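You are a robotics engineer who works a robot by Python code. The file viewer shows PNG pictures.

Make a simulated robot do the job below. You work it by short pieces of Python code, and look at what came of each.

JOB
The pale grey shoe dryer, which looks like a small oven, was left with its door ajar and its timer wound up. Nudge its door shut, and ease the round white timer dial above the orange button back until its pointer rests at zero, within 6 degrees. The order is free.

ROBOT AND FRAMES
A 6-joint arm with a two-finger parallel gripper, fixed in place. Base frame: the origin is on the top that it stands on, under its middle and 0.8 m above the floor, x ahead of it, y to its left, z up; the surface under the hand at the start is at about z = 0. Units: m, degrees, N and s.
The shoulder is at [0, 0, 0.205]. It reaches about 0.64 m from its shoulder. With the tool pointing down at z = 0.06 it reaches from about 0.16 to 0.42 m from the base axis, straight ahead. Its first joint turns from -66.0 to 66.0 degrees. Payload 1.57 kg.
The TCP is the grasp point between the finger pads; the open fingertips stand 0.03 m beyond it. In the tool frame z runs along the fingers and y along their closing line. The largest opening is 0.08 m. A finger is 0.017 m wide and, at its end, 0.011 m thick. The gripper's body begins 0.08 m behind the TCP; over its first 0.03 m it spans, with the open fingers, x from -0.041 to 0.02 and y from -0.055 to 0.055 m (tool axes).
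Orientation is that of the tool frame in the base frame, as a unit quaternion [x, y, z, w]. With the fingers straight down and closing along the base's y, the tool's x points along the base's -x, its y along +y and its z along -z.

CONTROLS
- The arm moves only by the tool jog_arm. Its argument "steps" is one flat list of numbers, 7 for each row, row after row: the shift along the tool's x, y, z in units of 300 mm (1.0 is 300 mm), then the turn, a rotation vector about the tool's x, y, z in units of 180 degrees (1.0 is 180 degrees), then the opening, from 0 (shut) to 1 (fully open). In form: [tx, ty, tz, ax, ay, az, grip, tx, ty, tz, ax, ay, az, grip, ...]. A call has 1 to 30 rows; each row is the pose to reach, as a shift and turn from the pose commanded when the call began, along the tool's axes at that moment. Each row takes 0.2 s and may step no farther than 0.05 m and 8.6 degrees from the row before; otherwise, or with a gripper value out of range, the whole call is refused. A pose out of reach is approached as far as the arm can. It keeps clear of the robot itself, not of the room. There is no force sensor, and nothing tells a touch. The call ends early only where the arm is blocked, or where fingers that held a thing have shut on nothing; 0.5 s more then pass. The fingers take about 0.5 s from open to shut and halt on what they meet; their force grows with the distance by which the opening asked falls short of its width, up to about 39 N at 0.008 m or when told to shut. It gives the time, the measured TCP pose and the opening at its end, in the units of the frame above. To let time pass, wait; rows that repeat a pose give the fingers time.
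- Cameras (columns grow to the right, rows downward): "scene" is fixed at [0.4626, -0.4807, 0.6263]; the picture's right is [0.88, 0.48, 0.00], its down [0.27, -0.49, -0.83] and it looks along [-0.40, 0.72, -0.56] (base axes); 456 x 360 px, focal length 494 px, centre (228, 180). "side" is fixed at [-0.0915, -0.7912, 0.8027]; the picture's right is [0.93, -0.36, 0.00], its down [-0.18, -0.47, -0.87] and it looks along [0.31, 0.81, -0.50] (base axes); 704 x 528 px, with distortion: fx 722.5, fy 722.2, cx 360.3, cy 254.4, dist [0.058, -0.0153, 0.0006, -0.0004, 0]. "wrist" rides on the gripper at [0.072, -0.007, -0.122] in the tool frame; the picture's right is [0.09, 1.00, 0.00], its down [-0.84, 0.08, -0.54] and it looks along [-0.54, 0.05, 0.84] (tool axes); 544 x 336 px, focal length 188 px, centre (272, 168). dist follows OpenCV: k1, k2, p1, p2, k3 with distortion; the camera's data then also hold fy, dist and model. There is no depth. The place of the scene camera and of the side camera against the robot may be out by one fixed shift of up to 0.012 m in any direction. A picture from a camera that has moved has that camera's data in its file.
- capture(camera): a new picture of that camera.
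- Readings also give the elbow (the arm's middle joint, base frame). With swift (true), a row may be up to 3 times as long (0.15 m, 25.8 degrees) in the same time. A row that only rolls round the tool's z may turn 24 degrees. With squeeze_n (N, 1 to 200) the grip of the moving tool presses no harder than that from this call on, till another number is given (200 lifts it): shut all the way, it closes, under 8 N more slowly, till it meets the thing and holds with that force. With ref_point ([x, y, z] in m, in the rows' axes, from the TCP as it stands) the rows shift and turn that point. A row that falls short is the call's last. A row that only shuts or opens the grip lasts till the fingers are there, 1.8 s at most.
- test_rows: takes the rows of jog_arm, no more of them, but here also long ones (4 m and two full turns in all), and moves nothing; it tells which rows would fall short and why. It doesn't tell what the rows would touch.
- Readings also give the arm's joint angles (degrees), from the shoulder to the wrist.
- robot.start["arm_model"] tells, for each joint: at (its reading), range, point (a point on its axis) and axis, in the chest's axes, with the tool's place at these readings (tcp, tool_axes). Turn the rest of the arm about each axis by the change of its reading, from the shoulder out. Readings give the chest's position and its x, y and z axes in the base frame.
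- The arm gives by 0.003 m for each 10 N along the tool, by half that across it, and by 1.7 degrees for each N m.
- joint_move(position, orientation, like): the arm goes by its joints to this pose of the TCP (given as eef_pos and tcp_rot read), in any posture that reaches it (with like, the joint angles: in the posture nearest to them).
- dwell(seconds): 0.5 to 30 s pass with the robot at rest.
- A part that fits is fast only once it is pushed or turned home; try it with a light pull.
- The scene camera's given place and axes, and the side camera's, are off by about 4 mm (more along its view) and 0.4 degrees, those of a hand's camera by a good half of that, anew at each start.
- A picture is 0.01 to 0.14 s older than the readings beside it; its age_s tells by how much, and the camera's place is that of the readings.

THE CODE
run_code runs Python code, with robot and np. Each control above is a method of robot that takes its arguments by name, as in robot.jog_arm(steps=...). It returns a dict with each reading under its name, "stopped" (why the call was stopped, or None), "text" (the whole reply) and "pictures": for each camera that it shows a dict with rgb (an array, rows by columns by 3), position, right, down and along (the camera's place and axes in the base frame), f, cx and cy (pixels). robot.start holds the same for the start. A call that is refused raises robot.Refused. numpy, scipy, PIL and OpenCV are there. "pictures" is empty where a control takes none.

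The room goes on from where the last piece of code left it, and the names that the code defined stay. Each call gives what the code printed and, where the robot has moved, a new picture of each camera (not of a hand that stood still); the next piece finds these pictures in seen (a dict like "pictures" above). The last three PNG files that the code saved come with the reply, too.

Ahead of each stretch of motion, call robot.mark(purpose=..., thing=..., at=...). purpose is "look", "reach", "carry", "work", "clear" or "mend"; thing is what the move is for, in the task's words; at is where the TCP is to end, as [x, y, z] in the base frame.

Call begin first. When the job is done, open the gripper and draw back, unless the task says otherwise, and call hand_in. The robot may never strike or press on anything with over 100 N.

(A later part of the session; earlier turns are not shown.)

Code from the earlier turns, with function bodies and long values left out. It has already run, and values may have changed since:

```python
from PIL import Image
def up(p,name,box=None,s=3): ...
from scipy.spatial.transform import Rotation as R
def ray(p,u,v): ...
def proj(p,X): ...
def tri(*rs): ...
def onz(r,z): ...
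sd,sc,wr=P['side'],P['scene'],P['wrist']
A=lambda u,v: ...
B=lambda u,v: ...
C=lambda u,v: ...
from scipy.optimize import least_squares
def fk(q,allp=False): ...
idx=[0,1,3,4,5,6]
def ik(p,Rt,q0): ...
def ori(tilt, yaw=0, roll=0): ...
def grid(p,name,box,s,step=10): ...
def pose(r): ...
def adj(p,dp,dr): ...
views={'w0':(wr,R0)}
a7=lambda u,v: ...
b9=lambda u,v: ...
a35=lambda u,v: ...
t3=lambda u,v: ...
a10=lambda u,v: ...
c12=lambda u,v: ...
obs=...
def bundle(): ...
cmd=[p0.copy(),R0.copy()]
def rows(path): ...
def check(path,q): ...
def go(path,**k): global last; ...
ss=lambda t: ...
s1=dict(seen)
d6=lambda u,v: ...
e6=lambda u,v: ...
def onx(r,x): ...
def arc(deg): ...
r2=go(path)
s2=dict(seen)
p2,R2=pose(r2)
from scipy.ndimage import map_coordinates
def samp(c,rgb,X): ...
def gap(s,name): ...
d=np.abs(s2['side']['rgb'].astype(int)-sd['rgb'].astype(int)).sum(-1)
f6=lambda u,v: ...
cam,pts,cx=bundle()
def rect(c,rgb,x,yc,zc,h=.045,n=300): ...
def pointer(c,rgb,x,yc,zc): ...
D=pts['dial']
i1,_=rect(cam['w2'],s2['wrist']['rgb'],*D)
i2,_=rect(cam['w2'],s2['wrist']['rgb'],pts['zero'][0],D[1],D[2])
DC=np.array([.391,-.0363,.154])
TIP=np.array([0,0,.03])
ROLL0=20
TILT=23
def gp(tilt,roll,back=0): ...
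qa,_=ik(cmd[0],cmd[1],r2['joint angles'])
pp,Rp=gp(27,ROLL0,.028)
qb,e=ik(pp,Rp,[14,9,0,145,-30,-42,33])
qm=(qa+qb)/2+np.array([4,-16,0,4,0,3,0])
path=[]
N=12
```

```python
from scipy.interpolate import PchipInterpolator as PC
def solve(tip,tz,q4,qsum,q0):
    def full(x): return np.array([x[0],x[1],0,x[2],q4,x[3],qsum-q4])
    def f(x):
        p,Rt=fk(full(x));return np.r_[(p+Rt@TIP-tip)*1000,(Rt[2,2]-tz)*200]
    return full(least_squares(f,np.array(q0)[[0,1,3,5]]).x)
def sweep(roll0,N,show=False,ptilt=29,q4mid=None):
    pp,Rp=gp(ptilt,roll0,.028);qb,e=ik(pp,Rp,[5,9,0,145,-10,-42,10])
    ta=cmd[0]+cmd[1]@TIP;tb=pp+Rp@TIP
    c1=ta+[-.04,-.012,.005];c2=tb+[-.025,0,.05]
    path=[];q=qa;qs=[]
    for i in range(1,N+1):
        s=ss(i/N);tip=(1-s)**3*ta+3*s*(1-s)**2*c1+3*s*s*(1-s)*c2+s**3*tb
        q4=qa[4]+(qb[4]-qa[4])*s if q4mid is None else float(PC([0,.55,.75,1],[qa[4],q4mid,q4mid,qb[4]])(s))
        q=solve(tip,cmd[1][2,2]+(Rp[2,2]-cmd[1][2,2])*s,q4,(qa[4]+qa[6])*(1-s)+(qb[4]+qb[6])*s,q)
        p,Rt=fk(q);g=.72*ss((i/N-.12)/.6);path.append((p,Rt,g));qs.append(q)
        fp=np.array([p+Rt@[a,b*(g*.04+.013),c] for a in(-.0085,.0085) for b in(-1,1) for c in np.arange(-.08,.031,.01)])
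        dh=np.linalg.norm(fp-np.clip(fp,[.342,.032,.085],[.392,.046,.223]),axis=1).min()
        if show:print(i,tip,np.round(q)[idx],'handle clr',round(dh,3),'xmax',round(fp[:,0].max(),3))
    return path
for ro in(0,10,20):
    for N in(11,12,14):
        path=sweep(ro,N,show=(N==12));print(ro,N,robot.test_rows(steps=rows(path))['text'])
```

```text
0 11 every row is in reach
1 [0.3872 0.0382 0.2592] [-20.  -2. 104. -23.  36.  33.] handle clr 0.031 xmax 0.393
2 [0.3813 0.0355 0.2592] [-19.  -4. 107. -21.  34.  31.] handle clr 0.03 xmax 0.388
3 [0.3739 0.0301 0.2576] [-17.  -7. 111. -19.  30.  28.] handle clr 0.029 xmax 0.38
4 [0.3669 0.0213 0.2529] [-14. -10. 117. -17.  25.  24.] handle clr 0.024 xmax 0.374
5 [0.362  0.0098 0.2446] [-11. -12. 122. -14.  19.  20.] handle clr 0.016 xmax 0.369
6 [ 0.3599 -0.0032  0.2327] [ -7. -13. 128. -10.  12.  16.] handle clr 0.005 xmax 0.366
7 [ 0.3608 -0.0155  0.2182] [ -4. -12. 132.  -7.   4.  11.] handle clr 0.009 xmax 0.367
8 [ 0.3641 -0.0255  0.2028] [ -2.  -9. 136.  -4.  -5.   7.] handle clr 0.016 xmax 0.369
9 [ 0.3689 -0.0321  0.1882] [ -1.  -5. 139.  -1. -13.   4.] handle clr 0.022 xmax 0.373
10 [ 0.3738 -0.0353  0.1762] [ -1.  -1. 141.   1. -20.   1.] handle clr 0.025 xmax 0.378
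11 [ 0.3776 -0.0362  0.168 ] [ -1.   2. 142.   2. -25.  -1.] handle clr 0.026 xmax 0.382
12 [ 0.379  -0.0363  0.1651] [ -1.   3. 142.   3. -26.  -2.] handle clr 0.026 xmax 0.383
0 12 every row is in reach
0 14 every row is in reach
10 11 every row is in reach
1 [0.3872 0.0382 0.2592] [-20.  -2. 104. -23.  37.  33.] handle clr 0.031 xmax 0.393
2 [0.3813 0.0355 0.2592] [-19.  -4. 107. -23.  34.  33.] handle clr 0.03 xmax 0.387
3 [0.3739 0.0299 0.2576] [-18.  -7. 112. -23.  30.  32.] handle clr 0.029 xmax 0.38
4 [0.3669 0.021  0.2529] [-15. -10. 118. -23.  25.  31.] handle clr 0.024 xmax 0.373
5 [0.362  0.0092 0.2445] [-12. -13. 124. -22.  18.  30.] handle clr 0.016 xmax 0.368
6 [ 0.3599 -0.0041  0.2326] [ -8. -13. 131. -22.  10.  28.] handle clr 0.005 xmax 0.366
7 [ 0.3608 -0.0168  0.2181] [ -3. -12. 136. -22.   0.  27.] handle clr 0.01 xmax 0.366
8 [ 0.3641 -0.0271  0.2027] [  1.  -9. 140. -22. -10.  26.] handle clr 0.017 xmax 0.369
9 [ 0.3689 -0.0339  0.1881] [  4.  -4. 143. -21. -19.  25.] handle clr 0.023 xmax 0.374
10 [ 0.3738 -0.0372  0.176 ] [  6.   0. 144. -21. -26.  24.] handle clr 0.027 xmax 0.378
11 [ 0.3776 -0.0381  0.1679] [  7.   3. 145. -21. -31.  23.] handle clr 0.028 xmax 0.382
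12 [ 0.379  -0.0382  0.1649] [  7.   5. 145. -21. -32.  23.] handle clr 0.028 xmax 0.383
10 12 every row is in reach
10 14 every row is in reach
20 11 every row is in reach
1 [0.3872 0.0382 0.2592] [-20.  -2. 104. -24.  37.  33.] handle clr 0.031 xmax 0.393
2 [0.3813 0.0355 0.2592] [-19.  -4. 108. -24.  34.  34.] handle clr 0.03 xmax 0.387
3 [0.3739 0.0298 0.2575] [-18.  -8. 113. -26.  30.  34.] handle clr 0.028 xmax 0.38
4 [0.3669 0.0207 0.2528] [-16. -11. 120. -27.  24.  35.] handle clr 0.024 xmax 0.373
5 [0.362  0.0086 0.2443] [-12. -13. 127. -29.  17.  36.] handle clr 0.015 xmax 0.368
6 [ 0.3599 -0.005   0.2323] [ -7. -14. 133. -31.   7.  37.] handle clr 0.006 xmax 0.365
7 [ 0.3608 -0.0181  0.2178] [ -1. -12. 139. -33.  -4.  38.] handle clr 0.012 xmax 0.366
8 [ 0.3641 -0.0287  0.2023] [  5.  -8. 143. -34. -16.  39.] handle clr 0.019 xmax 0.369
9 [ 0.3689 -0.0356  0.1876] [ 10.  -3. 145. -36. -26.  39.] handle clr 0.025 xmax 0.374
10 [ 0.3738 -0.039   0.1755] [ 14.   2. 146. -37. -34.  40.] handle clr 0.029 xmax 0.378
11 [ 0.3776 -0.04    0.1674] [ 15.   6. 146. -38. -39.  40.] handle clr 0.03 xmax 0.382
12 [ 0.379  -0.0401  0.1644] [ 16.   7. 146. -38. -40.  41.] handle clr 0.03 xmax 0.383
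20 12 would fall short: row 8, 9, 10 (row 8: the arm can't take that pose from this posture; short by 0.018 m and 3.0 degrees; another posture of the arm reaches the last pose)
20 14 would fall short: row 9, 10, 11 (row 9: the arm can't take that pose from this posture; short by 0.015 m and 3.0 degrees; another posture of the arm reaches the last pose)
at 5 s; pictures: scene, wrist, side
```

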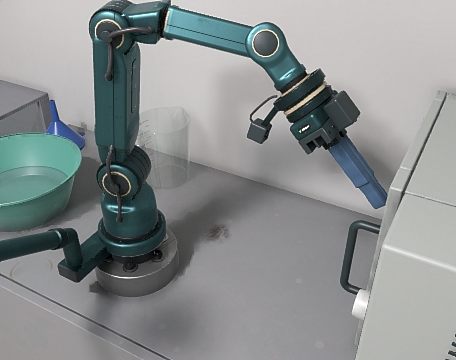

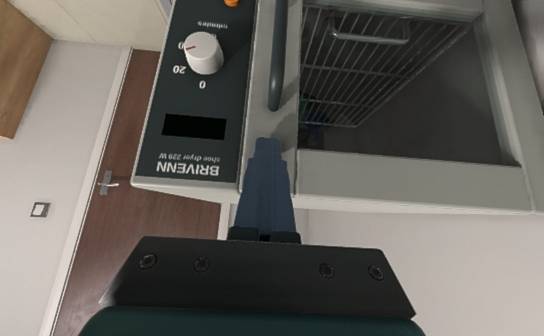

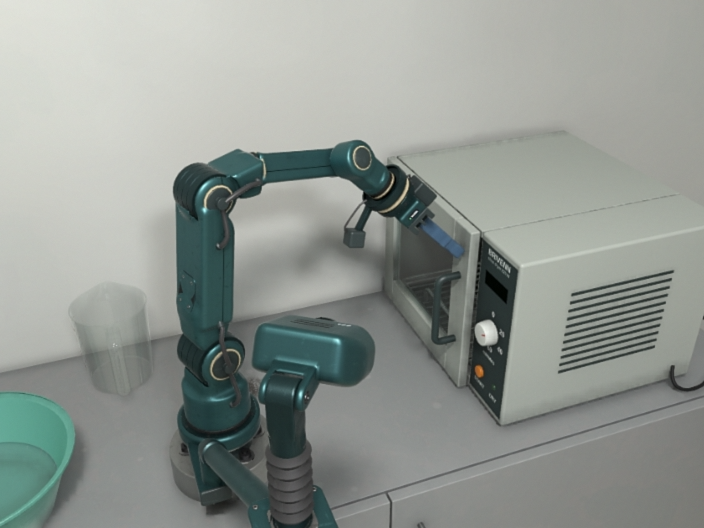

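```python
def clr(p,Rt,g):
    fp=np.array([p+Rt@[a,b*(g*.04+.014),c] for a in(-.0085,.0085) for b in(-1,1) for c in np.arange(-.08,.031,.01)]+[p+Rt@[a,b,-.08] for a in(-.041,.02) for b in np.linspace(-.055,.055,7)])
    return round(np.linalg.norm(fp-np.clip(fp,[.342,.032,.085],[.392,.046,.223]),axis=1).min(),3),round(fp[:,0].max(),4)
def sweep(roll0,N,show=False,ptilt=29):
    pp,Rp=gp(ptilt,roll0,.028);qb,e=ik(pp,Rp,[5,9,0,145,-10,-42,10])
    ta=cmd[0]+cmd[1]@TIP;tb=pp+Rp@TIP
    c1=ta+[-.036,-.018,.008];c2=tb+[-.018,-.01,.07]
    path=[];q=qa
    for i in range(1,N+1):
        s=ss(i/N);tip=(1-s)**3*ta+3*s*(1-s)**2*c1+3*s*s*(1-s)*c2+s**3*tb
        q=solve(tip,cmd[1][2,2]+(Rp[2,2]-cmd[1][2,2])*s,qa[4]+(qb[4]-qa[4])*s,(qa[4]+qa[6])*(1-s)+(qb[4]+qb[6])*s,q)
        p,Rt=fk(q);g=.72*ss((i/N-.3)/.55)
        if g<.15:g=0
        path.append((p,Rt,g))
        if show:print(i,tip,np.round(q)[idx],round(g,2),clr(p,Rt,g))
    return path
ROLL0=10
for N in(11,12,13):
    path=sweep(ROLL0,N,True)
    ex=path+[gp(TILT,ro)+(.5,) for ro in np.linspace(10,-53,9)]
    print(N,robot.test_rows(steps=rows(ex))['text'])
    for ro in(130,-170):
        ex=path+[(path[-1][0],path[-1][1]@R.from_euler('z',ro*k/8,degrees=True).as_matrix(),.72) for k in range(1,9)]
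        print(ro,robot.test_rows(steps=rows(ex))['text'])
for ro in np.linspace(10,-53,4):print(ik(*gp(TILT,ro),[5,9,0,145,-10,-42,10]),clr(*gp(TILT,ro),.72))
```

```text
1 [0.387  0.0377 0.2595] [-20.  -2. 104. -23.  36.  33.] 0 (np.float64(0.031), np.float64(0.3931))
2 [0.381  0.0332 0.2602] [-19.  -5. 108. -23.  34.  32.] 0 (np.float64(0.031), np.float64(0.3871))
3 [0.3739 0.0248 0.2594] [-17.  -8. 113. -23.  30.  31.] 0 (np.float64(0.03), np.float64(0.3798))
4 [0.3679 0.0124 0.2554] [-14. -11. 118. -23.  24.  30.] 0 (np.float64(0.027), np.float64(0.3736))
5 [ 0.3645 -0.0025  0.2471] [-10. -13. 125. -22.  17.  29.] 0 (np.float64(0.027), np.float64(0.3698))
6 [ 0.3642 -0.0173  0.2342] [ -5. -13. 131. -22.   8.  28.] 0.3 (np.float64(0.024), np.float64(0.3694))
7 [ 0.3665 -0.0293  0.2177] [ -1. -10. 136. -22.  -3.  26.] 0.48 (np.float64(0.028), np.float64(0.3718))
8 [ 0.3704 -0.0366  0.1994] [  3.  -6. 140. -21. -14.  25.] 0.63 (np.float64(0.029), np.float64(0.3755))
9 [ 0.3746 -0.0391  0.1823] [  6.  -1. 143. -21. -23.  24.] 0.71 (np.float64(0.028), np.float64(0.3793))
10 [ 0.3778 -0.0388  0.1697] [  7.   3. 145. -21. -30.  23.] 0.72 (np.float64(0.027), np.float64(0.3821))
11 [ 0.379  -0.0382  0.1649] [  7.   5. 145. -21. -32.  23.] 0.72 (np.float64(0.027), np.float64(0.3831))
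11 would fall short: row 8, 9, 10, 15, 16, 17, 18, 19, 20 (row 8: the arm can't take that pose from this posture; short by 0.018 m and 2.0 degrees; another posture of the arm reaches the last pose)
130 would fall short: row 8, 9, 10 (row 8: the arm can't take that pose from this posture; short by 0.018 m and 2.0 degrees; another posture of the arm reaches the last pose)
-170 would fall short: row 8, 9, 10, 14, 15, 16, 17, 18, 19 (row 8: the arm can't take that pose from this posture; short by 0.018 m and 2.0 degrees; another posture of the arm reaches the last pose)
1 [0.3874 0.0379 0.2594] [-20.  -2. 104. -23.  37.  33.] 0 (np.float64(0.031), np.float64(0.3934))
2 [0.3822 0.0342 0.2601] [-19.  -4. 107. -23.  34.  33.] 0 (np.float64(0.031), np.float64(0.3882))
3 [0.3757 0.0273 0.2598] [-17.  -7. 111. -23.  31.  32.] 0 (np.float64(0.031), np.float64(0.3816))
4 [0.3697 0.0169 0.2572] [-15. -10. 116. -23.  26.  31.] 0 (np.float64(0.028), np.float64(0.3754))
5 [0.3656 0.0039 0.2511] [-12. -12. 122. -22.  20.  30.] 0 (np.float64(0.026), np.float64(0.371))
6 [ 0.364  -0.0101  0.2412] [ -8. -13. 128. -22.  13.  28.] 0.22 (np.float64(0.023), np.float64(0.3691))
7 [ 0.3649 -0.0228  0.2277] [ -3. -12. 133. -22.   4.  27.] 0.38 (np.float64(0.025), np.float64(0.3701))
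8 [ 0.3677 -0.0323  0.2117] [  1.  -9. 138. -22.  -6.  26.] 0.53 (np.float64(0.028), np.float64(0.3729))
9 [ 0.3715 -0.0376  0.1949] [  4.  -5. 141. -21. -16.  25.] 0.66 (np.float64(0.029), np.float64(0.3765))
10 [ 0.3752 -0.0392  0.1798] [  6.  -0. 143. -21. -25.  24.] 0.72 (np.float64(0.028), np.float64(0.3799))
11 [ 0.378  -0.0387  0.169 ] [  7.   3. 145. -21. -30.  23.] 0.72 (np.float64(0.027), np.float64(0.3822))
12 [ 0.379  -0.0382  0.1649] [  7.   5. 145. -21. -32.  23.] 0.72 (np.float64(0.027), np.float64(0.3831))
12 every row is in reach
130 every row is in reach
-170 every row is in reach
1 [0.3877 0.038  0.2594] [-20.  -2. 104. -23.  37.  33.] 0 (np.float64(0.031), np.float64(0.3937))
2 [0.3831 0.035  0.26  ] [-19.  -4. 106. -23.  35.  33.] 0 (np.float64(0.031), np.float64(0.3892))
3 [0.3772 0.0292 0.26  ] [-18.  -6. 110. -23.  32.  32.] 0 (np.float64(0.031), np.float64(0.3832))
4 [0.3714 0.0205 0.2583] [-16.  -9. 115. -23.  28.  31.] 0 (np.float64(0.029), np.float64(0.3772))
5 [0.3669 0.0091 0.2539] [-13. -11. 120. -23.  23.  30.] 0 (np.float64(0.026), np.float64(0.3724))
6 [ 0.3644 -0.0037  0.2463] [ -9. -13. 125. -22.  16.  29.] 0 (np.float64(0.027), np.float64(0.3696))
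7 [ 0.3641 -0.0163  0.2354] [ -6. -13. 130. -22.   9.  28.] 0.29 (np.float64(0.023), np.float64(0.3693))
8 [ 0.3658 -0.0269  0.2217] [ -2. -11. 135. -22.  -0.  27.] 0.44 (np.float64(0.027), np.float64(0.371))
9 [ 0.3688 -0.0344  0.2065] [  2.  -8. 139. -22.  -9.  26.] 0.58 (np.float64(0.029), np.float64(0.374))
10 [ 0.3724 -0.0383  0.1912] [  4.  -4. 142. -21. -18.  25.] 0.68 (np.float64(0.028), np.float64(0.3774))
11 [ 0.3757 -0.0392  0.1778] [  6.   0. 144. -21. -26.  24.] 0.72 (np.float64(0.028), np.float64(0.3803))
12 [ 0.3781 -0.0387  0.1684] [  7.   3. 145. -21. -31.  23.] 0.72 (np.float64(0.027), np.float64(0.3824))
13 [ 0.379  -0.0382  0.1649] [  7.   5. 145. -21. -32.  23.] 0.72 (np.float64(0.027), np.float64(0.3831))
13 every row is in reach
130 every row is in reach
-170 every row is in reach
(array([  4.0524,  16.207 ,   0.    , 143.3497, -10.4185, -47.1798,
        14.7676]), np.float64(7.027595704963973e-06)) (np.float64(0.025), np.float64(0.4068))
(array([ -6.6445,  15.9169,   0.    , 139.9572,  15.0952, -43.9161,
       -18.5451]), np.float64(5.2318855822961635e-05)) (np.float64(0.02), np.float64(0.4068))
(array([-14.9369,  19.8791,   0.    , 136.7842,  34.5065, -50.539 ,
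       -47.9345]), np.float64(8.879319690008717e-05)) (np.float64(0.014), np.float64(0.4068))
(array([-21.1789,  27.4937,   0.    , 134.5038,  44.4227, -62.9861,
       -68.1192]), np.float64(9.136957183712935e-05)) (np.float64(0.016), np.float64(0.4068))
at 5 s; pictures: scene, wrist, side
```

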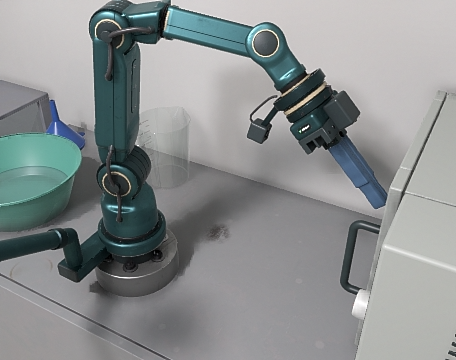

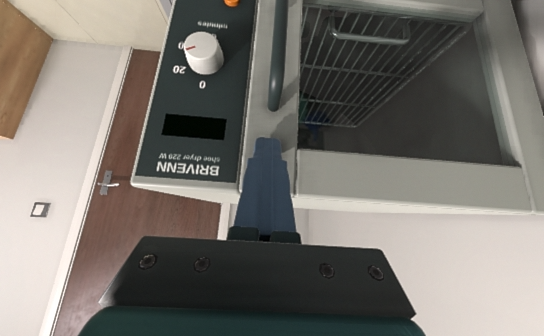

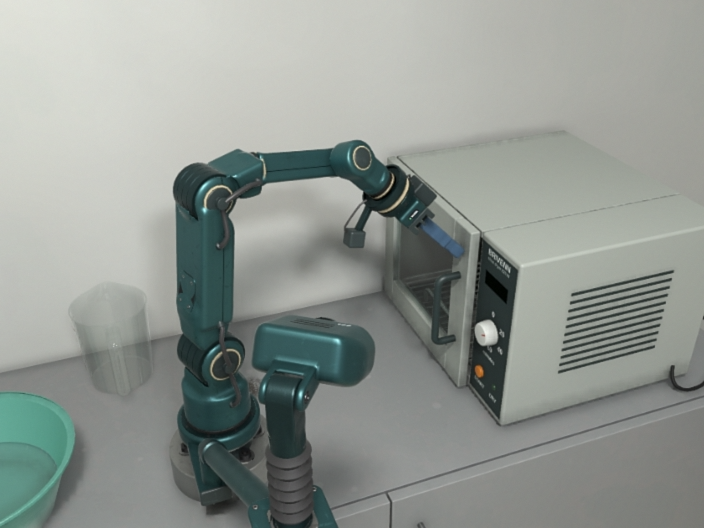

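```python
ROLL0=20
pp,Rp=gp(30,ROLL0,.027);qb,e=ik(pp,Rp,[15,9,0,145,-30,-42,30]);print(qb,e,pp+Rp@TIP)
ta=cmd[0]+cmd[1]@TIP;tb=np.array([.362,-.016,.256]);c1=ta+[-.028,-.008,.004]
path=[];q=qa;N=6
for i in range(1,N+1):
    s=ss(i/N);tip=(1-s)**2*ta+2*s*(1-s)*c1+s*s*tb
    q=solve(tip,-np.sin(np.radians(45-4*s)),qa[4]-3*s,qa[4]+qa[6],q)
    p,Rt=fk(q);g=[0,0,.2,.45,.65,.72][i-1];path.append((p,Rt,g));print(tip,np.round(q)[idx],clr(p,Rt,g))
for s in np.linspace(0,1,11):
    p,Rt=fk(q+(qb-q)*s);print(round(s,1),p+Rt@TIP,clr(p,Rt,.72))
print(robot.test_rows(steps=rows(path))['text'])
```

```text
[ 16.4421   7.1575   0.     145.2907 -40.667  -38.8823  42.7638] 2.6089396027414333e-05 [ 0.3801 -0.04    0.1642]
[0.3855 0.0376 0.2595] [-20.  -2. 104. -24.  37.  33.] (np.float64(0.031), np.float64(0.3915))
[0.3769 0.0322 0.2603] [-19.  -5. 108. -24.  35.  34.] (np.float64(0.031), np.float64(0.3828))
[0.3686 0.0212 0.2602] [-18.  -8. 112. -25.  33.  35.] (np.float64(0.031), np.float64(0.3748))
[0.3637 0.0057 0.2589] [-15. -10. 115. -26.  31.  35.] (np.float64(0.03), np.float64(0.371))
[ 0.3621 -0.0093  0.257 ] [-13. -11. 117. -26.  29.  36.] (np.float64(0.029), np.float64(0.3711))
[ 0.362 -0.016  0.256] [-11. -11. 118. -26.  28.  36.] (np.float64(0.028), np.float64(0.372))
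0.0 [ 0.362 -0.016  0.256] (np.float64(0.028), np.float64(0.372))
0.1 [ 0.3715 -0.0218  0.2464] (np.float64(0.021), np.float64(0.3811))
0.2 [ 0.3791 -0.0271  0.2363] (np.float64(0.018), np.float64(0.3884))
0.3 [ 0.3849 -0.0316  0.2259] (np.float64(0.02), np.float64(0.3937))
0.4 [ 0.3889 -0.0354  0.2154] (np.float64(0.024), np.float64(0.3971))
0.5 [ 0.3912 -0.0382  0.205 ] (np.float64(0.027), np.float64(0.3987))
0.6 [ 0.3918 -0.0402  0.1949] (np.float64(0.029), np.float64(0.3986))
0.7 [ 0.3908 -0.0413  0.1855] (np.float64(0.03), np.float64(0.397))
0.8 [ 0.3884 -0.0416  0.1771] (np.float64(0.03), np.float64(0.394))
0.9 [ 0.3848 -0.0411  0.1699] (np.float64(0.03), np.float64(0.3897))
1.0 [ 0.3801 -0.04    0.1642] (np.float64(0.029), np.float64(0.3844))
every row is in reach
at 5 s; pictures: scene, wrist, side
```

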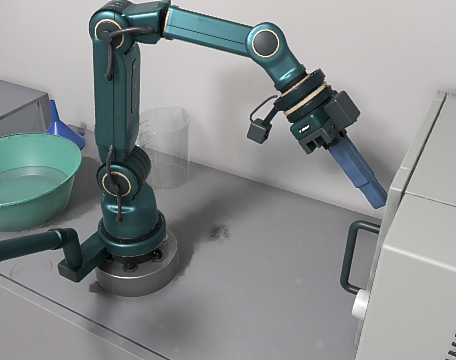

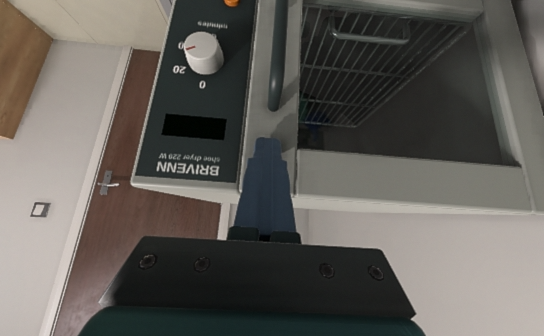

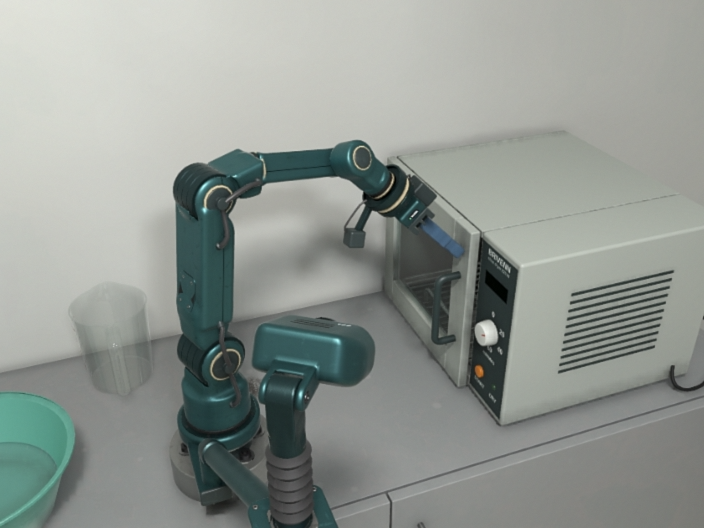

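```python
tb=np.array([.352,-.025,.245]);c1=ta+[-.034,-.014,.006]
path=[];q=qa;N=7
for i in range(1,N+1):
    s=ss(i/N);tip=(1-s)**2*ta+2*s*(1-s)*c1+s*s*tb
    q=solve(tip,-np.sin(np.radians(45-6*s)),qa[4]-3*s,qa[4]+qa[6],q)
    p,Rt=fk(q);g=[0,0,.17,.37,.56,.72,.72][i-1];path.append((p,Rt,g));print(tip,np.round(q)[idx],clr(p,Rt,g))
cs=[clr(*fk(q+(qb-q)*s),.72) for s in np.linspace(0,1,11)];print(np.array(cs).T)
t=robot.test_rows(steps=rows(path))['text'];print(t)
if 'every row' in t and min(clr(*x)[0] for x in path)>.015:
    robot.mark(purpose='clear',thing='shoe dryer door',at=path[-1][0].tolist())
    r3=go(path)
```

```text
[0.3858 0.0373 0.2596] [-20.  -2. 104. -24.  37.  33.] (np.float64(0.031), np.float64(0.3918))
[0.3772 0.032  0.2603] [-19.  -5. 108. -24.  35.  34.] (np.float64(0.031), np.float64(0.3831))
[0.3675 0.0224 0.2597] [-18.  -9. 113. -25.  32.  34.] (np.float64(0.031), np.float64(0.3734))
[0.3595 0.0088 0.2567] [-15. -12. 118. -25.  29.  35.] (np.float64(0.028), np.float64(0.366))
[ 0.3546 -0.0066  0.2519] [-12. -14. 122. -26.  25.  36.] (np.float64(0.024), np.float64(0.3624))
[ 0.3525 -0.0196  0.2471] [ -9. -15. 125. -26.  22.  36.] (np.float64(0.021), np.float64(0.3618))
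[ 0.352 -0.025  0.245] [ -8. -15. 126. -26.  20.  36.] (np.float64(0.022), np.float64(0.3618))
[[0.022  0.02   0.021  0.024  0.027  0.029  0.03   0.03   0.03   0.03
  0.029 ]
 [0.3618 0.3701 0.3771 0.3825 0.3865 0.3892 0.3905 0.3905 0.3895 0.3874
  0.3844]]
every row is in reach
clock: 6.7
eef_pos: [0.3288, -0.024, 0.2629]
tcp_rot: [0.058, 0.902, 0.004, 0.428]
width: 0.058
joint angles: [-7.6, -14.6, 0.0, 125.4, -24.4, 20.7, 34.0]
elbow: [-0.0352, -0.0051, 0.4335]
joints allow a turn about the tool's z of: [140.0, -210.0]
chest position: [0.0002, -0.0005, 0.2046]
chest axes: [[1.0, 0.0, 0.0], [0.0, 1.0, 0.0], [0.0, 0.0, 1.0]]
stopped None err [ 0.0001 -0.0004 -0.001 ] [0.0775 0.3169 0.2027]
at 7 s; pictures: scene, wrist, side
```

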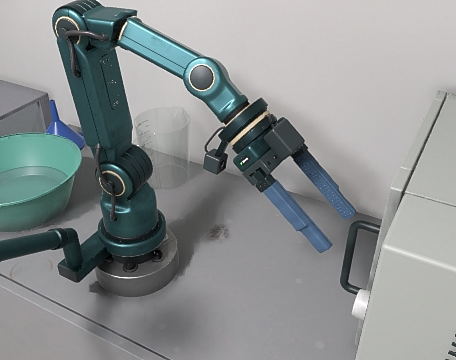

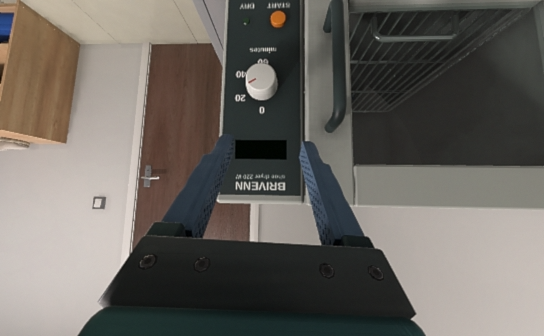

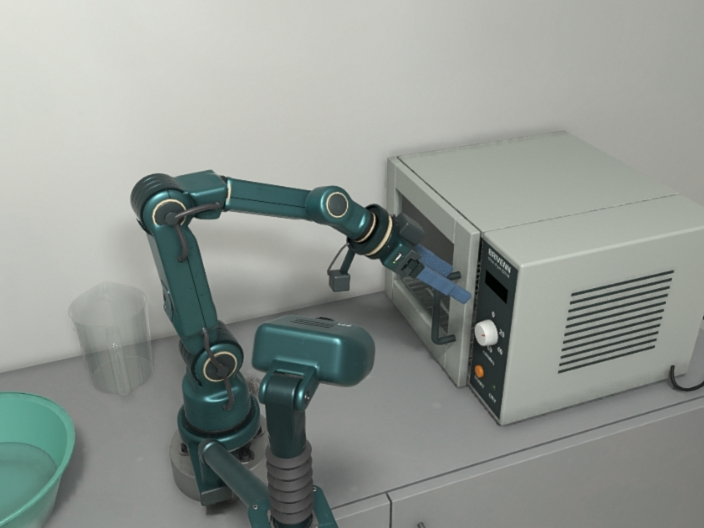

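```python
s3=dict(seen);p3,R3=pose(r3)
gap(s3,'a.png')
def wc(s,r):
    Rt=pose(r)[1];return adj(s['wrist'],Rt@cx[15:18],Rt@cx[18:21])
print(pointer(wc(s3,r3),s3['wrist']['rgb'],*DC),proj(wc(s3,r3),DC))
robot.mark(purpose='reach',thing='round white timer dial',at=gp(TILT,ROLL0)[0].tolist())
try:
    r4=robot.joint_move(position=pp.tolist(),orientation=R.from_matrix(Rp).as_quat().tolist(),like=[float(v) for v in qb])
    cmd[0],cmd[1]=pp.copy(),Rp.copy();print(r4['text']);p4,R4=pose(r4);print(p4-pp,np.degrees(R.from_matrix(R4@Rp.T).as_rotvec()))
except robot.Refused as e: print('refused',e)
```

```text
scene 0.3 dark width mm 1.43 centre 0.4069 min 69
scene 0.26 dark width mm 1.86 centre 0.4072 min 50
scene 0.22 dark width mm 1.93 centre 0.4074 min 51
scene 0.18 dark width mm 1.85 centre 0.4076 min 49
scene 0.14 dark width mm 1.85 centre 0.4077 min 55
scene 0.1 dark width mm 1.85 centre 0.4079 min 53
scene 0.04 dark width mm 1.91 centre 0.4082 min 59
side 0.3 dark width mm 2.03 centre 0.4063 min 94
side 0.26 dark width mm 1.74 centre 0.4066 min 93
side 0.22 dark width mm 1.37 centre 0.407 min 106
side 0.18 dark width mm 1.74 centre 0.4075 min 93
side 0.14 dark width mm 1.67 centre 0.4079 min 95
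side 0.1 dark width mm 1.63 centre 0.4083 min 97
side 0.04 dark width mm 1.65 centre 0.4089 min 96
(array([-0.0471,  0.1577]), np.float64(57.696265627945934), np.float64(70.82252952728355)) [261.3582  77.7317]
clock: 8.6
eef_pos: [0.3529, -0.0445, 0.1791]
tcp_rot: [0.087, 0.854, 0.149, 0.491]
width: 0.058
joint angles: [16.5, 7.1, 0.0, 145.2, -41.1, -38.6, 43.0]
elbow: [0.0487, -0.0152, 0.4267]
chest position: [0.0002, -0.0005, 0.2046]
chest axes: [[1.0, 0.0, 0.0], [0.0, 1.0, 0.0], [0.0, 0.0, 1.0]]
[-0.0012  0.0007  0.0008] [-0.1308  0.2178 -0.0598]
at 9 s; pictures: scene, wrist, side, a.png
```

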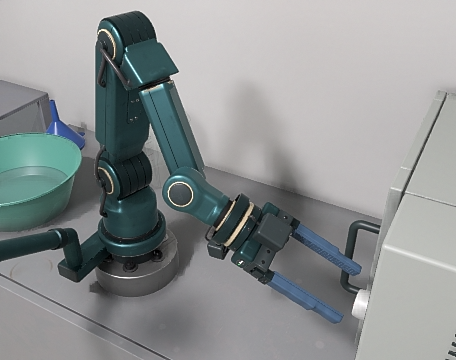

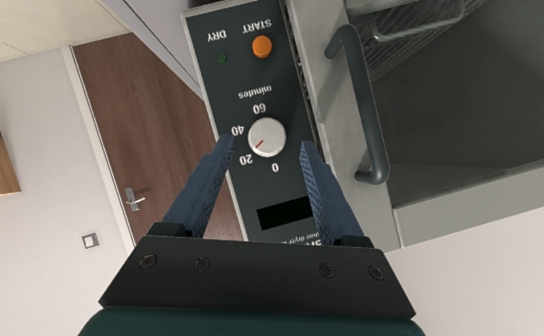

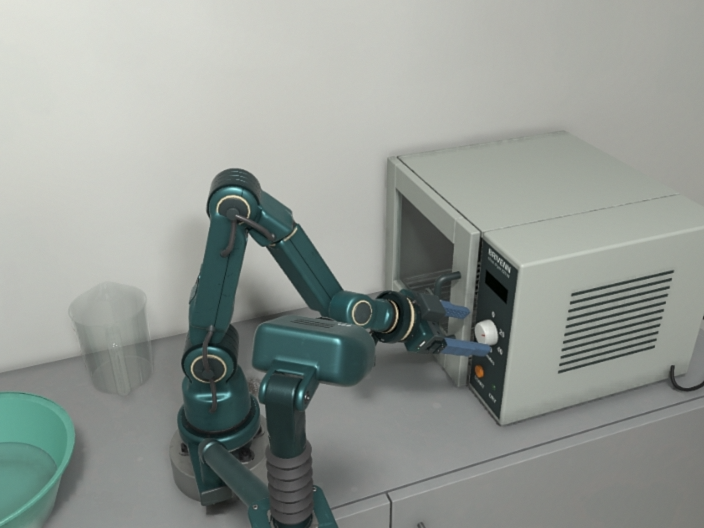

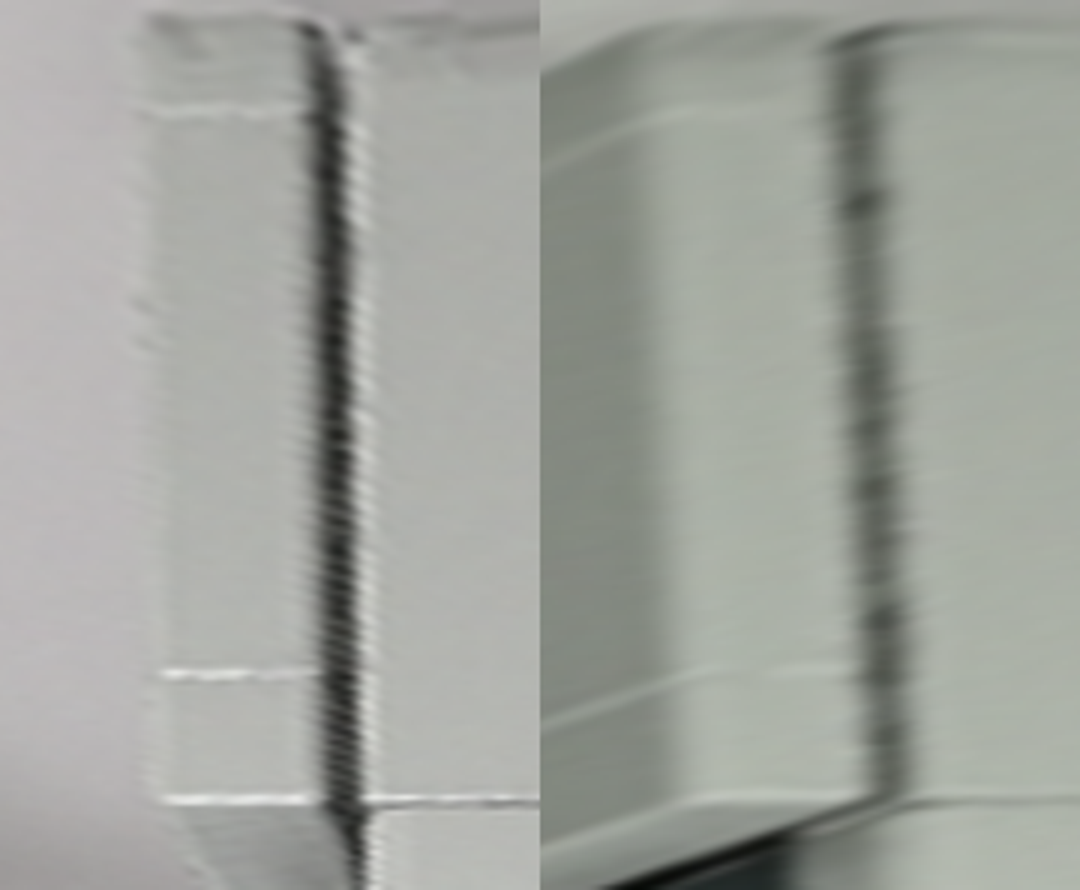

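```python
s4=dict(seen)
def dialm(s,r,name='a.png'):
    c=wc(s,r);rgb=s['wrist']['rgb']
    im,X=rect(c,rgb,*DC);g=im.mean(-1)
    m=((g>110)|(im[...,0]-im[...,1]>25))&(np.linalg.norm(X-DC,axis=-1)<.021)
    cen=X[m].mean(0);print('disc centre',cen,'dia',2*np.sqrt(m.sum()/np.pi)*.0003)
    print('pointer',pointer(c,rgb,*cen))
    i2,X2=rect(c,rgb,.410,DC[1],DC[2]);m=(i2.mean(-1)>100)&(np.linalg.norm(X2-[.41,DC[1],DC[2]+.032],axis=-1)<.008)
    z=X2[m].mean(0);print('zero',z,np.degrees(np.arctan2(-(z-cen)[1],(z-cen)[2])))
    Image.fromarray(np.hstack([im,i2]).astype('uint8')).resize((1800,900),Image.BICUBIC).save(name)
    return cen
dialm(s4,r4)
up(s4['wrist'],'b.png',(205,80,335,190),8)
c=wc(s4,r4)
for b in(-1,1):print((proj(c,p4+R4@[.0085,b*.029,.03])-[205,80])*8)
print(c['position'])
```

```text
disc centre [ 0.391  -0.0377  0.1551] dia 0.035808931085733096
pointer (array([-0.0462,  0.1591]), np.float64(60.38690072346987), np.float64(64.68649423415538))
zero [ 0.41   -0.0365  0.1854] -2.223736253122322
[238.6698 444.1243]
[782.0391 491.0613]
[ 0.214  -0.047   0.1741]
at 9 s; pictures: a.png, b.png
```

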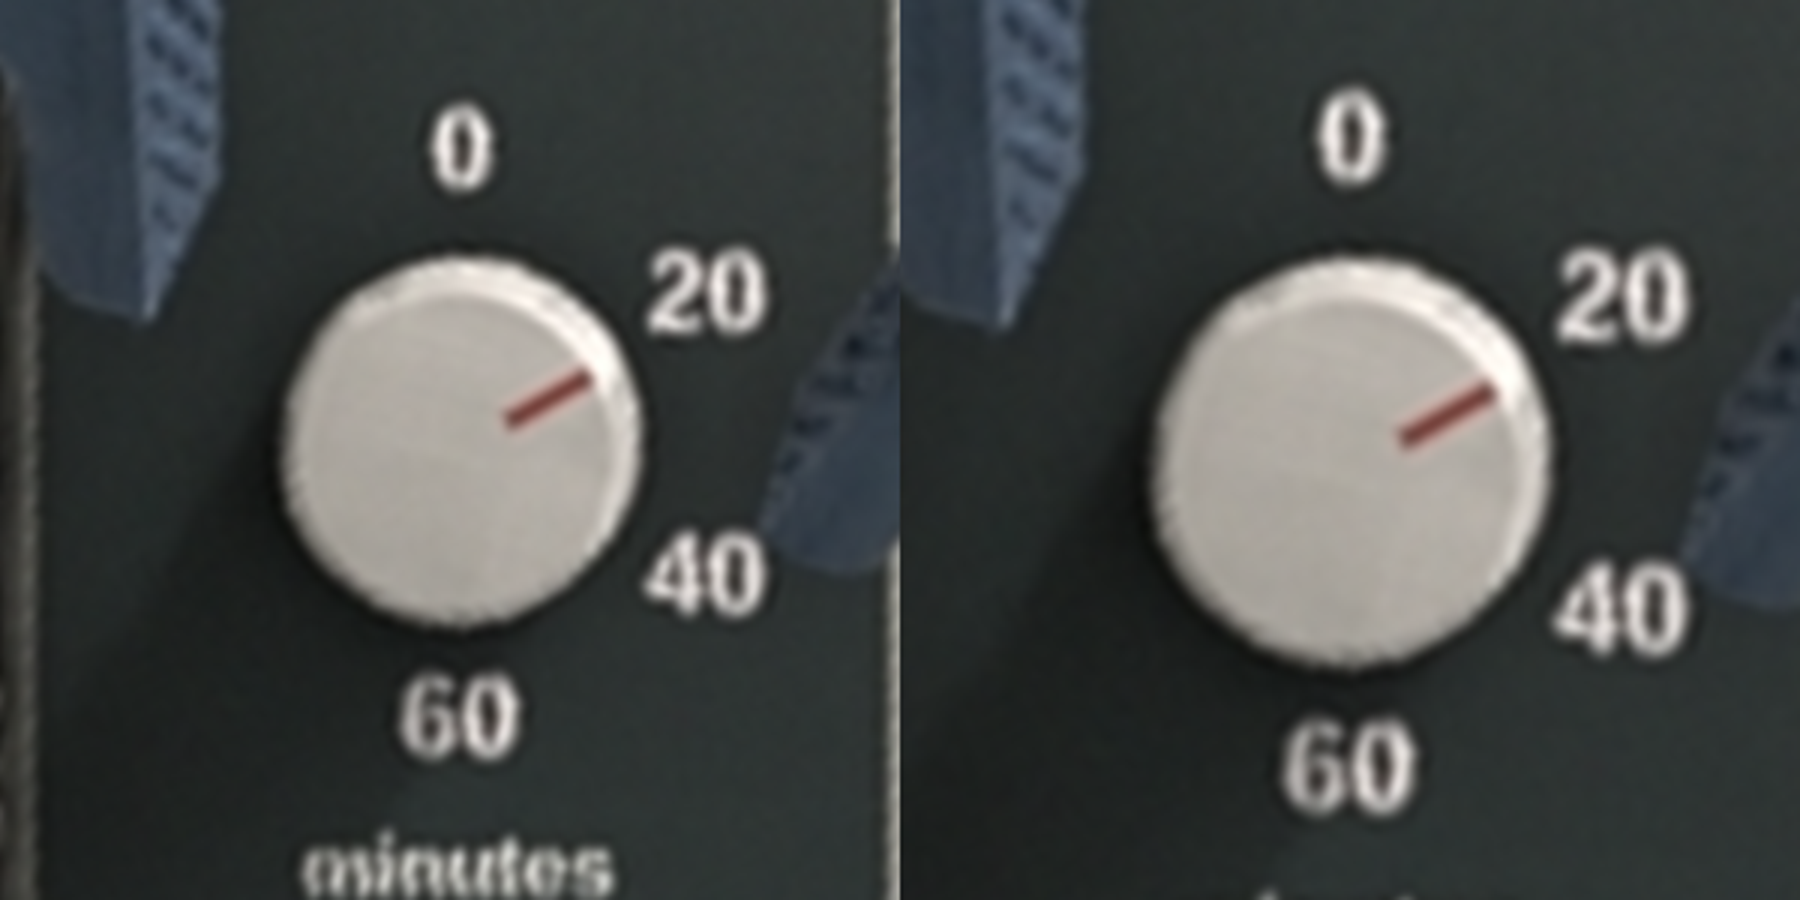

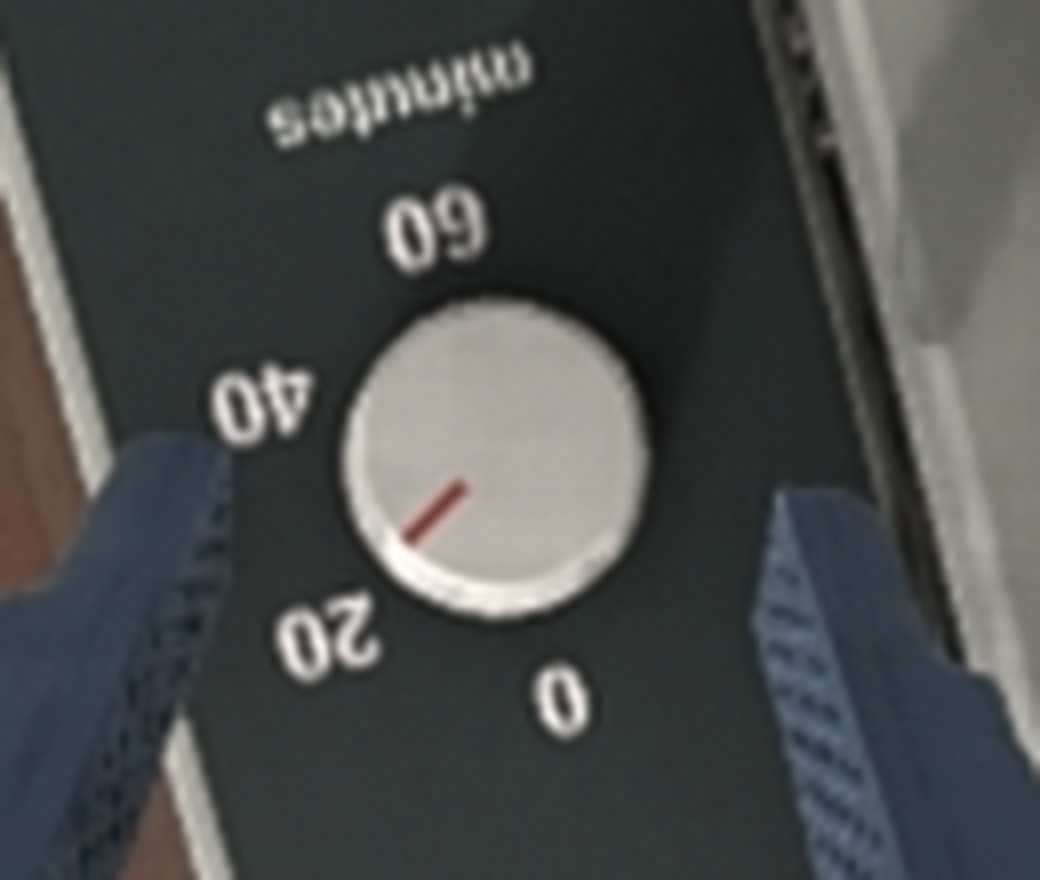

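```python
DC=np.array([.391,-.0364,.154])
path=[];N=5
for i in range(1,N+1):
    s=ss(i/N);path.append(gp(30+(TILT-30)*s,ROLL0,.027*(1-s))+([.72,.72,.72,.66,.6][i-1],))
path.append(path[-1][:2]+(0,))
ex=path+[gp(TILT,ro)+(0,) for ro in np.linspace(14,-44,9)]
t=robot.test_rows(steps=rows(ex))['text'];print(t)
if 'every row' in t:
    robot.mark(purpose='reach',thing='round white timer dial',at=path[-1][0].tolist())
    r5=go(path,squeeze_n=16)
```

```text
every row is in reach
clock: 11.0
eef_pos: [0.3772, -0.0393, 0.1646]
tcp_rot: [0.098, 0.821, 0.142, 0.544]
width: 0.0367
joint angles: [9.4, 17.6, 0.0, 144.0, -21.0, -50.9, 28.5]
elbow: [0.0911, -0.0159, 0.412]
joints allow a turn about the tool's z of: [140.0, -200.0]
chest position: [0.0002, -0.0005, 0.2046]
chest axes: [[1.0, 0.0, 0.0], [0.0, 1.0, 0.0], [0.0, 0.0, 1.0]]
stopped None err [0.0013 0.0005 0.0014] [-0.1307  0.0109 -0.3874]
at 11 s; pictures: scene, wrist, side
```

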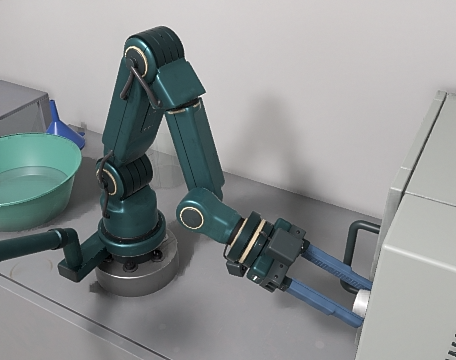

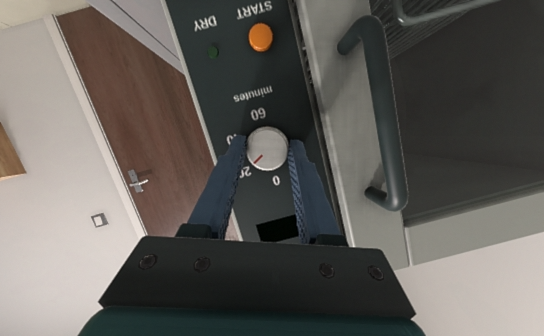

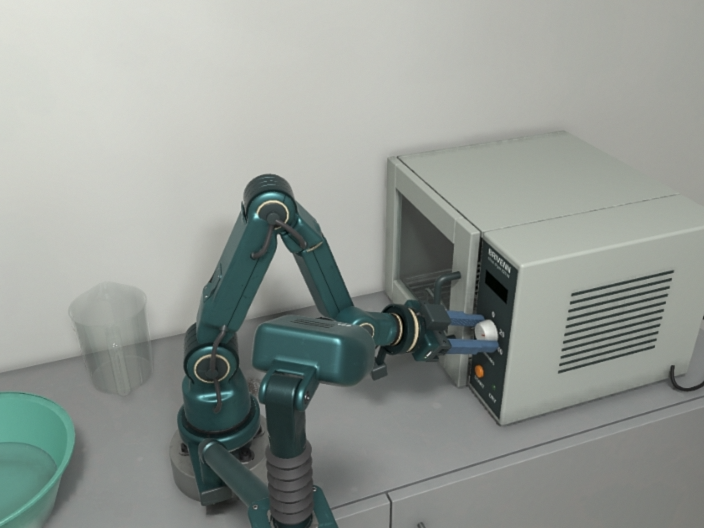

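```python
s5=dict(seen);dialm(s5,r5)
N=14
path=[gp(TILT,ROLL0-60.5*ss(i/N))+(0,) for i in range(1,N+1)]
robot.mark(purpose='work',thing='round white timer dial',at=path[-1][0].tolist())
r6=go(path)
```

```text
disc centre [ 0.391  -0.0358  0.1548] dia 0.03313460014893319
pointer (array([-0.045,  0.16 ]), np.float64(60.326887802739414), np.float64(60.14971563998685))
zero [ 0.41   -0.0353  0.1859] -0.9464453480747315
clock: 14.0
eef_pos: [0.3757, -0.0303, 0.1617]
tcp_rot: [-0.189, 0.782, -0.29, 0.518]
width: 0.0366
joint angles: [-17.6, 22.4, 0.0, 135.8, 39.6, -55.1, -57.2]
elbow: [0.1055, 0.0315, 0.4057]
joints allow a turn about the tool's z of: [230.0, -110.0]
chest position: [0.0002, -0.0005, 0.2046]
chest axes: [[1.0, 0.0, 0.0], [0.0, 1.0, 0.0], [0.0, 0.0, 1.0]]
stopped None err [-0.0002 -0.0003  0.0002] [-0.0103 -0.1338 -0.2508]
at 14 s; pictures: scene, wrist, side, a.png
```

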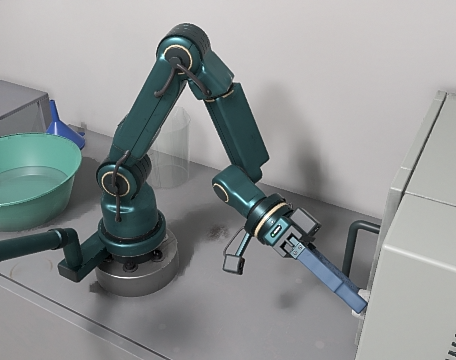

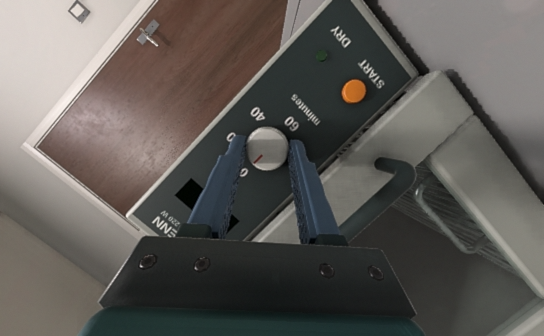

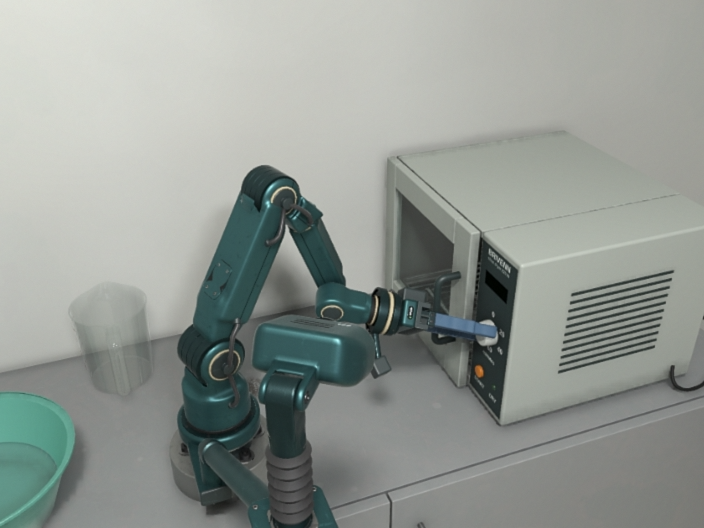

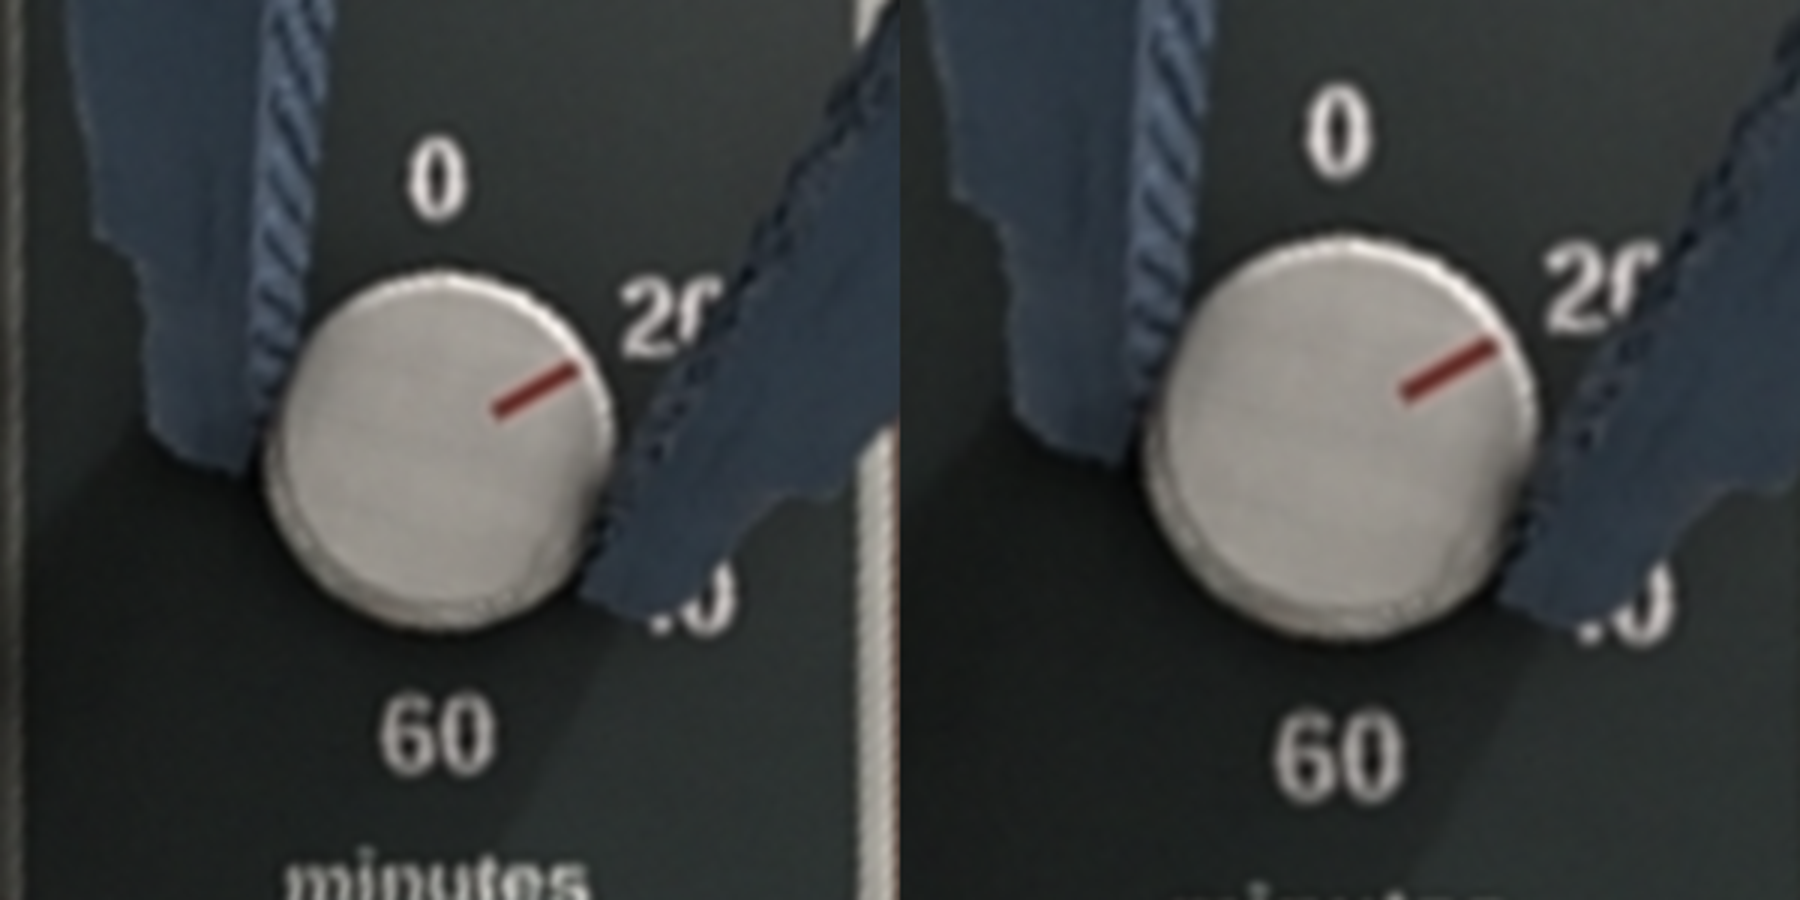

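```python
s6=dict(seen);dialm(s6,r6)
qa,_=ik(cmd[0],cmd[1],r6['joint angles'])
ta=cmd[0]+cmd[1]@TIP;c1=ta-cmd[1][:,2]*.05;tb=np.array([.325,-.05,.185])
from scipy.spatial.transform import Slerp
Re=ori(43,0,-20)@R.from_euler('z',-18,degrees=True).as_matrix()
sl=Slerp([0,1],R.from_matrix([cmd[1],Re]))
path=[(cmd[0].copy(),cmd[1].copy(),.68)];N=9
for i in range(1,N+1):
    s=ss(i/N);tip=(1-s)**2*ta+2*s*(1-s)*c1+s*s*tb;Rt=sl(s).as_matrix()
    path.append((tip-Rt@TIP,Rt,.68+.32*ss((s-.45)/.55)))
check(path,qa);print(np.array([clr(*x) for x in path]).T)
print([round(float((DC-p)@Rt[:,1]),4) for p,Rt,g in path])
```

```text
disc centre [ 0.391  -0.0412  0.1511] dia 0.023177688165877543
pointer (array([-0.038 ,  0.1638]), np.float64(-1.177241425042056), np.float64(-14.149788901613933))
zero [ 0.41   -0.0374  0.1845] -6.565513004012499
[ 0.3759 -0.03    0.1615] tip [ 0.4035 -0.0376  0.1525] [-18.  23. 136.  39. -55. -57.] 0.0 step 0.0 0.0 0.68
[ 0.3729 -0.0292  0.1629] tip [ 0.4004 -0.0368  0.1536] [-18.  21. 136.  41. -54. -58.] 0.0 step 0.003 0.8 0.68
[ 0.365  -0.0274  0.1667] tip [ 0.3921 -0.035   0.1563] [-18.  17. 136.  44. -49. -62.] 0.0 step 0.009 2.1 0.68
[ 0.354  -0.026   0.1722] tip [ 0.3805 -0.0336  0.1604] [-18.  11. 136.  51. -42. -70.] 0.0 step 0.012 3.0 0.68
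[ 0.3417 -0.0261  0.1789] tip [ 0.3675 -0.0336  0.1654] [-17.   5. 135.  61. -34. -83.] 0.0 step 0.014 3.6 0.68
[ 0.3297 -0.0283  0.186 ] tip [ 0.3544 -0.0357  0.1708] [ -13.   -1.  132.   76.  -26. -102.] 0.0 step 0.014 3.8 0.73
[ 0.319  -0.0323  0.1928] tip [ 0.3427 -0.0395  0.1761] [  -5.   -6.  130.   98.  -19. -129.] 0.0 step 0.013 3.6 0.85
[ 0.3105 -0.0371  0.1987] tip [ 0.3334 -0.0443  0.1806] [   4.  -10.  130.  125.  -13. -162.] 0.0 step 0.011 3.0 0.96
[ 0.305  -0.0413  0.2027] tip [ 0.3272 -0.0483  0.1838] [   6.  -12.  130.  134.  -14. -172.] 4.1 step 0.008 2.1 1.0
[ 0.3031 -0.043   0.2042] tip [ 0.325 -0.05   0.185] [   5.  -12.  130.  134.  -15. -172.] 6.5 step 0.003 0.8 1.0
would fall short: row 9, 10 (row 9: joint 6 at its end (1 is at the shoulder); short by 0.005 m and 1.0 degrees; another posture of the arm reaches the last pose)
[[0.015  0.015  0.015  0.017  0.02   0.024  0.028  0.032  0.038  0.04  ]
 [0.4068 0.4041 0.3969 0.3869 0.3756 0.3646 0.3555 0.3484 0.3437 0.3419]]
[-0.0, 0.0001, 0.0005, 0.0013, 0.0026, 0.0047, 0.0075, 0.0104, 0.0129, 0.0139]
at 14 s; pictures: scene, wrist, side, a.png
```

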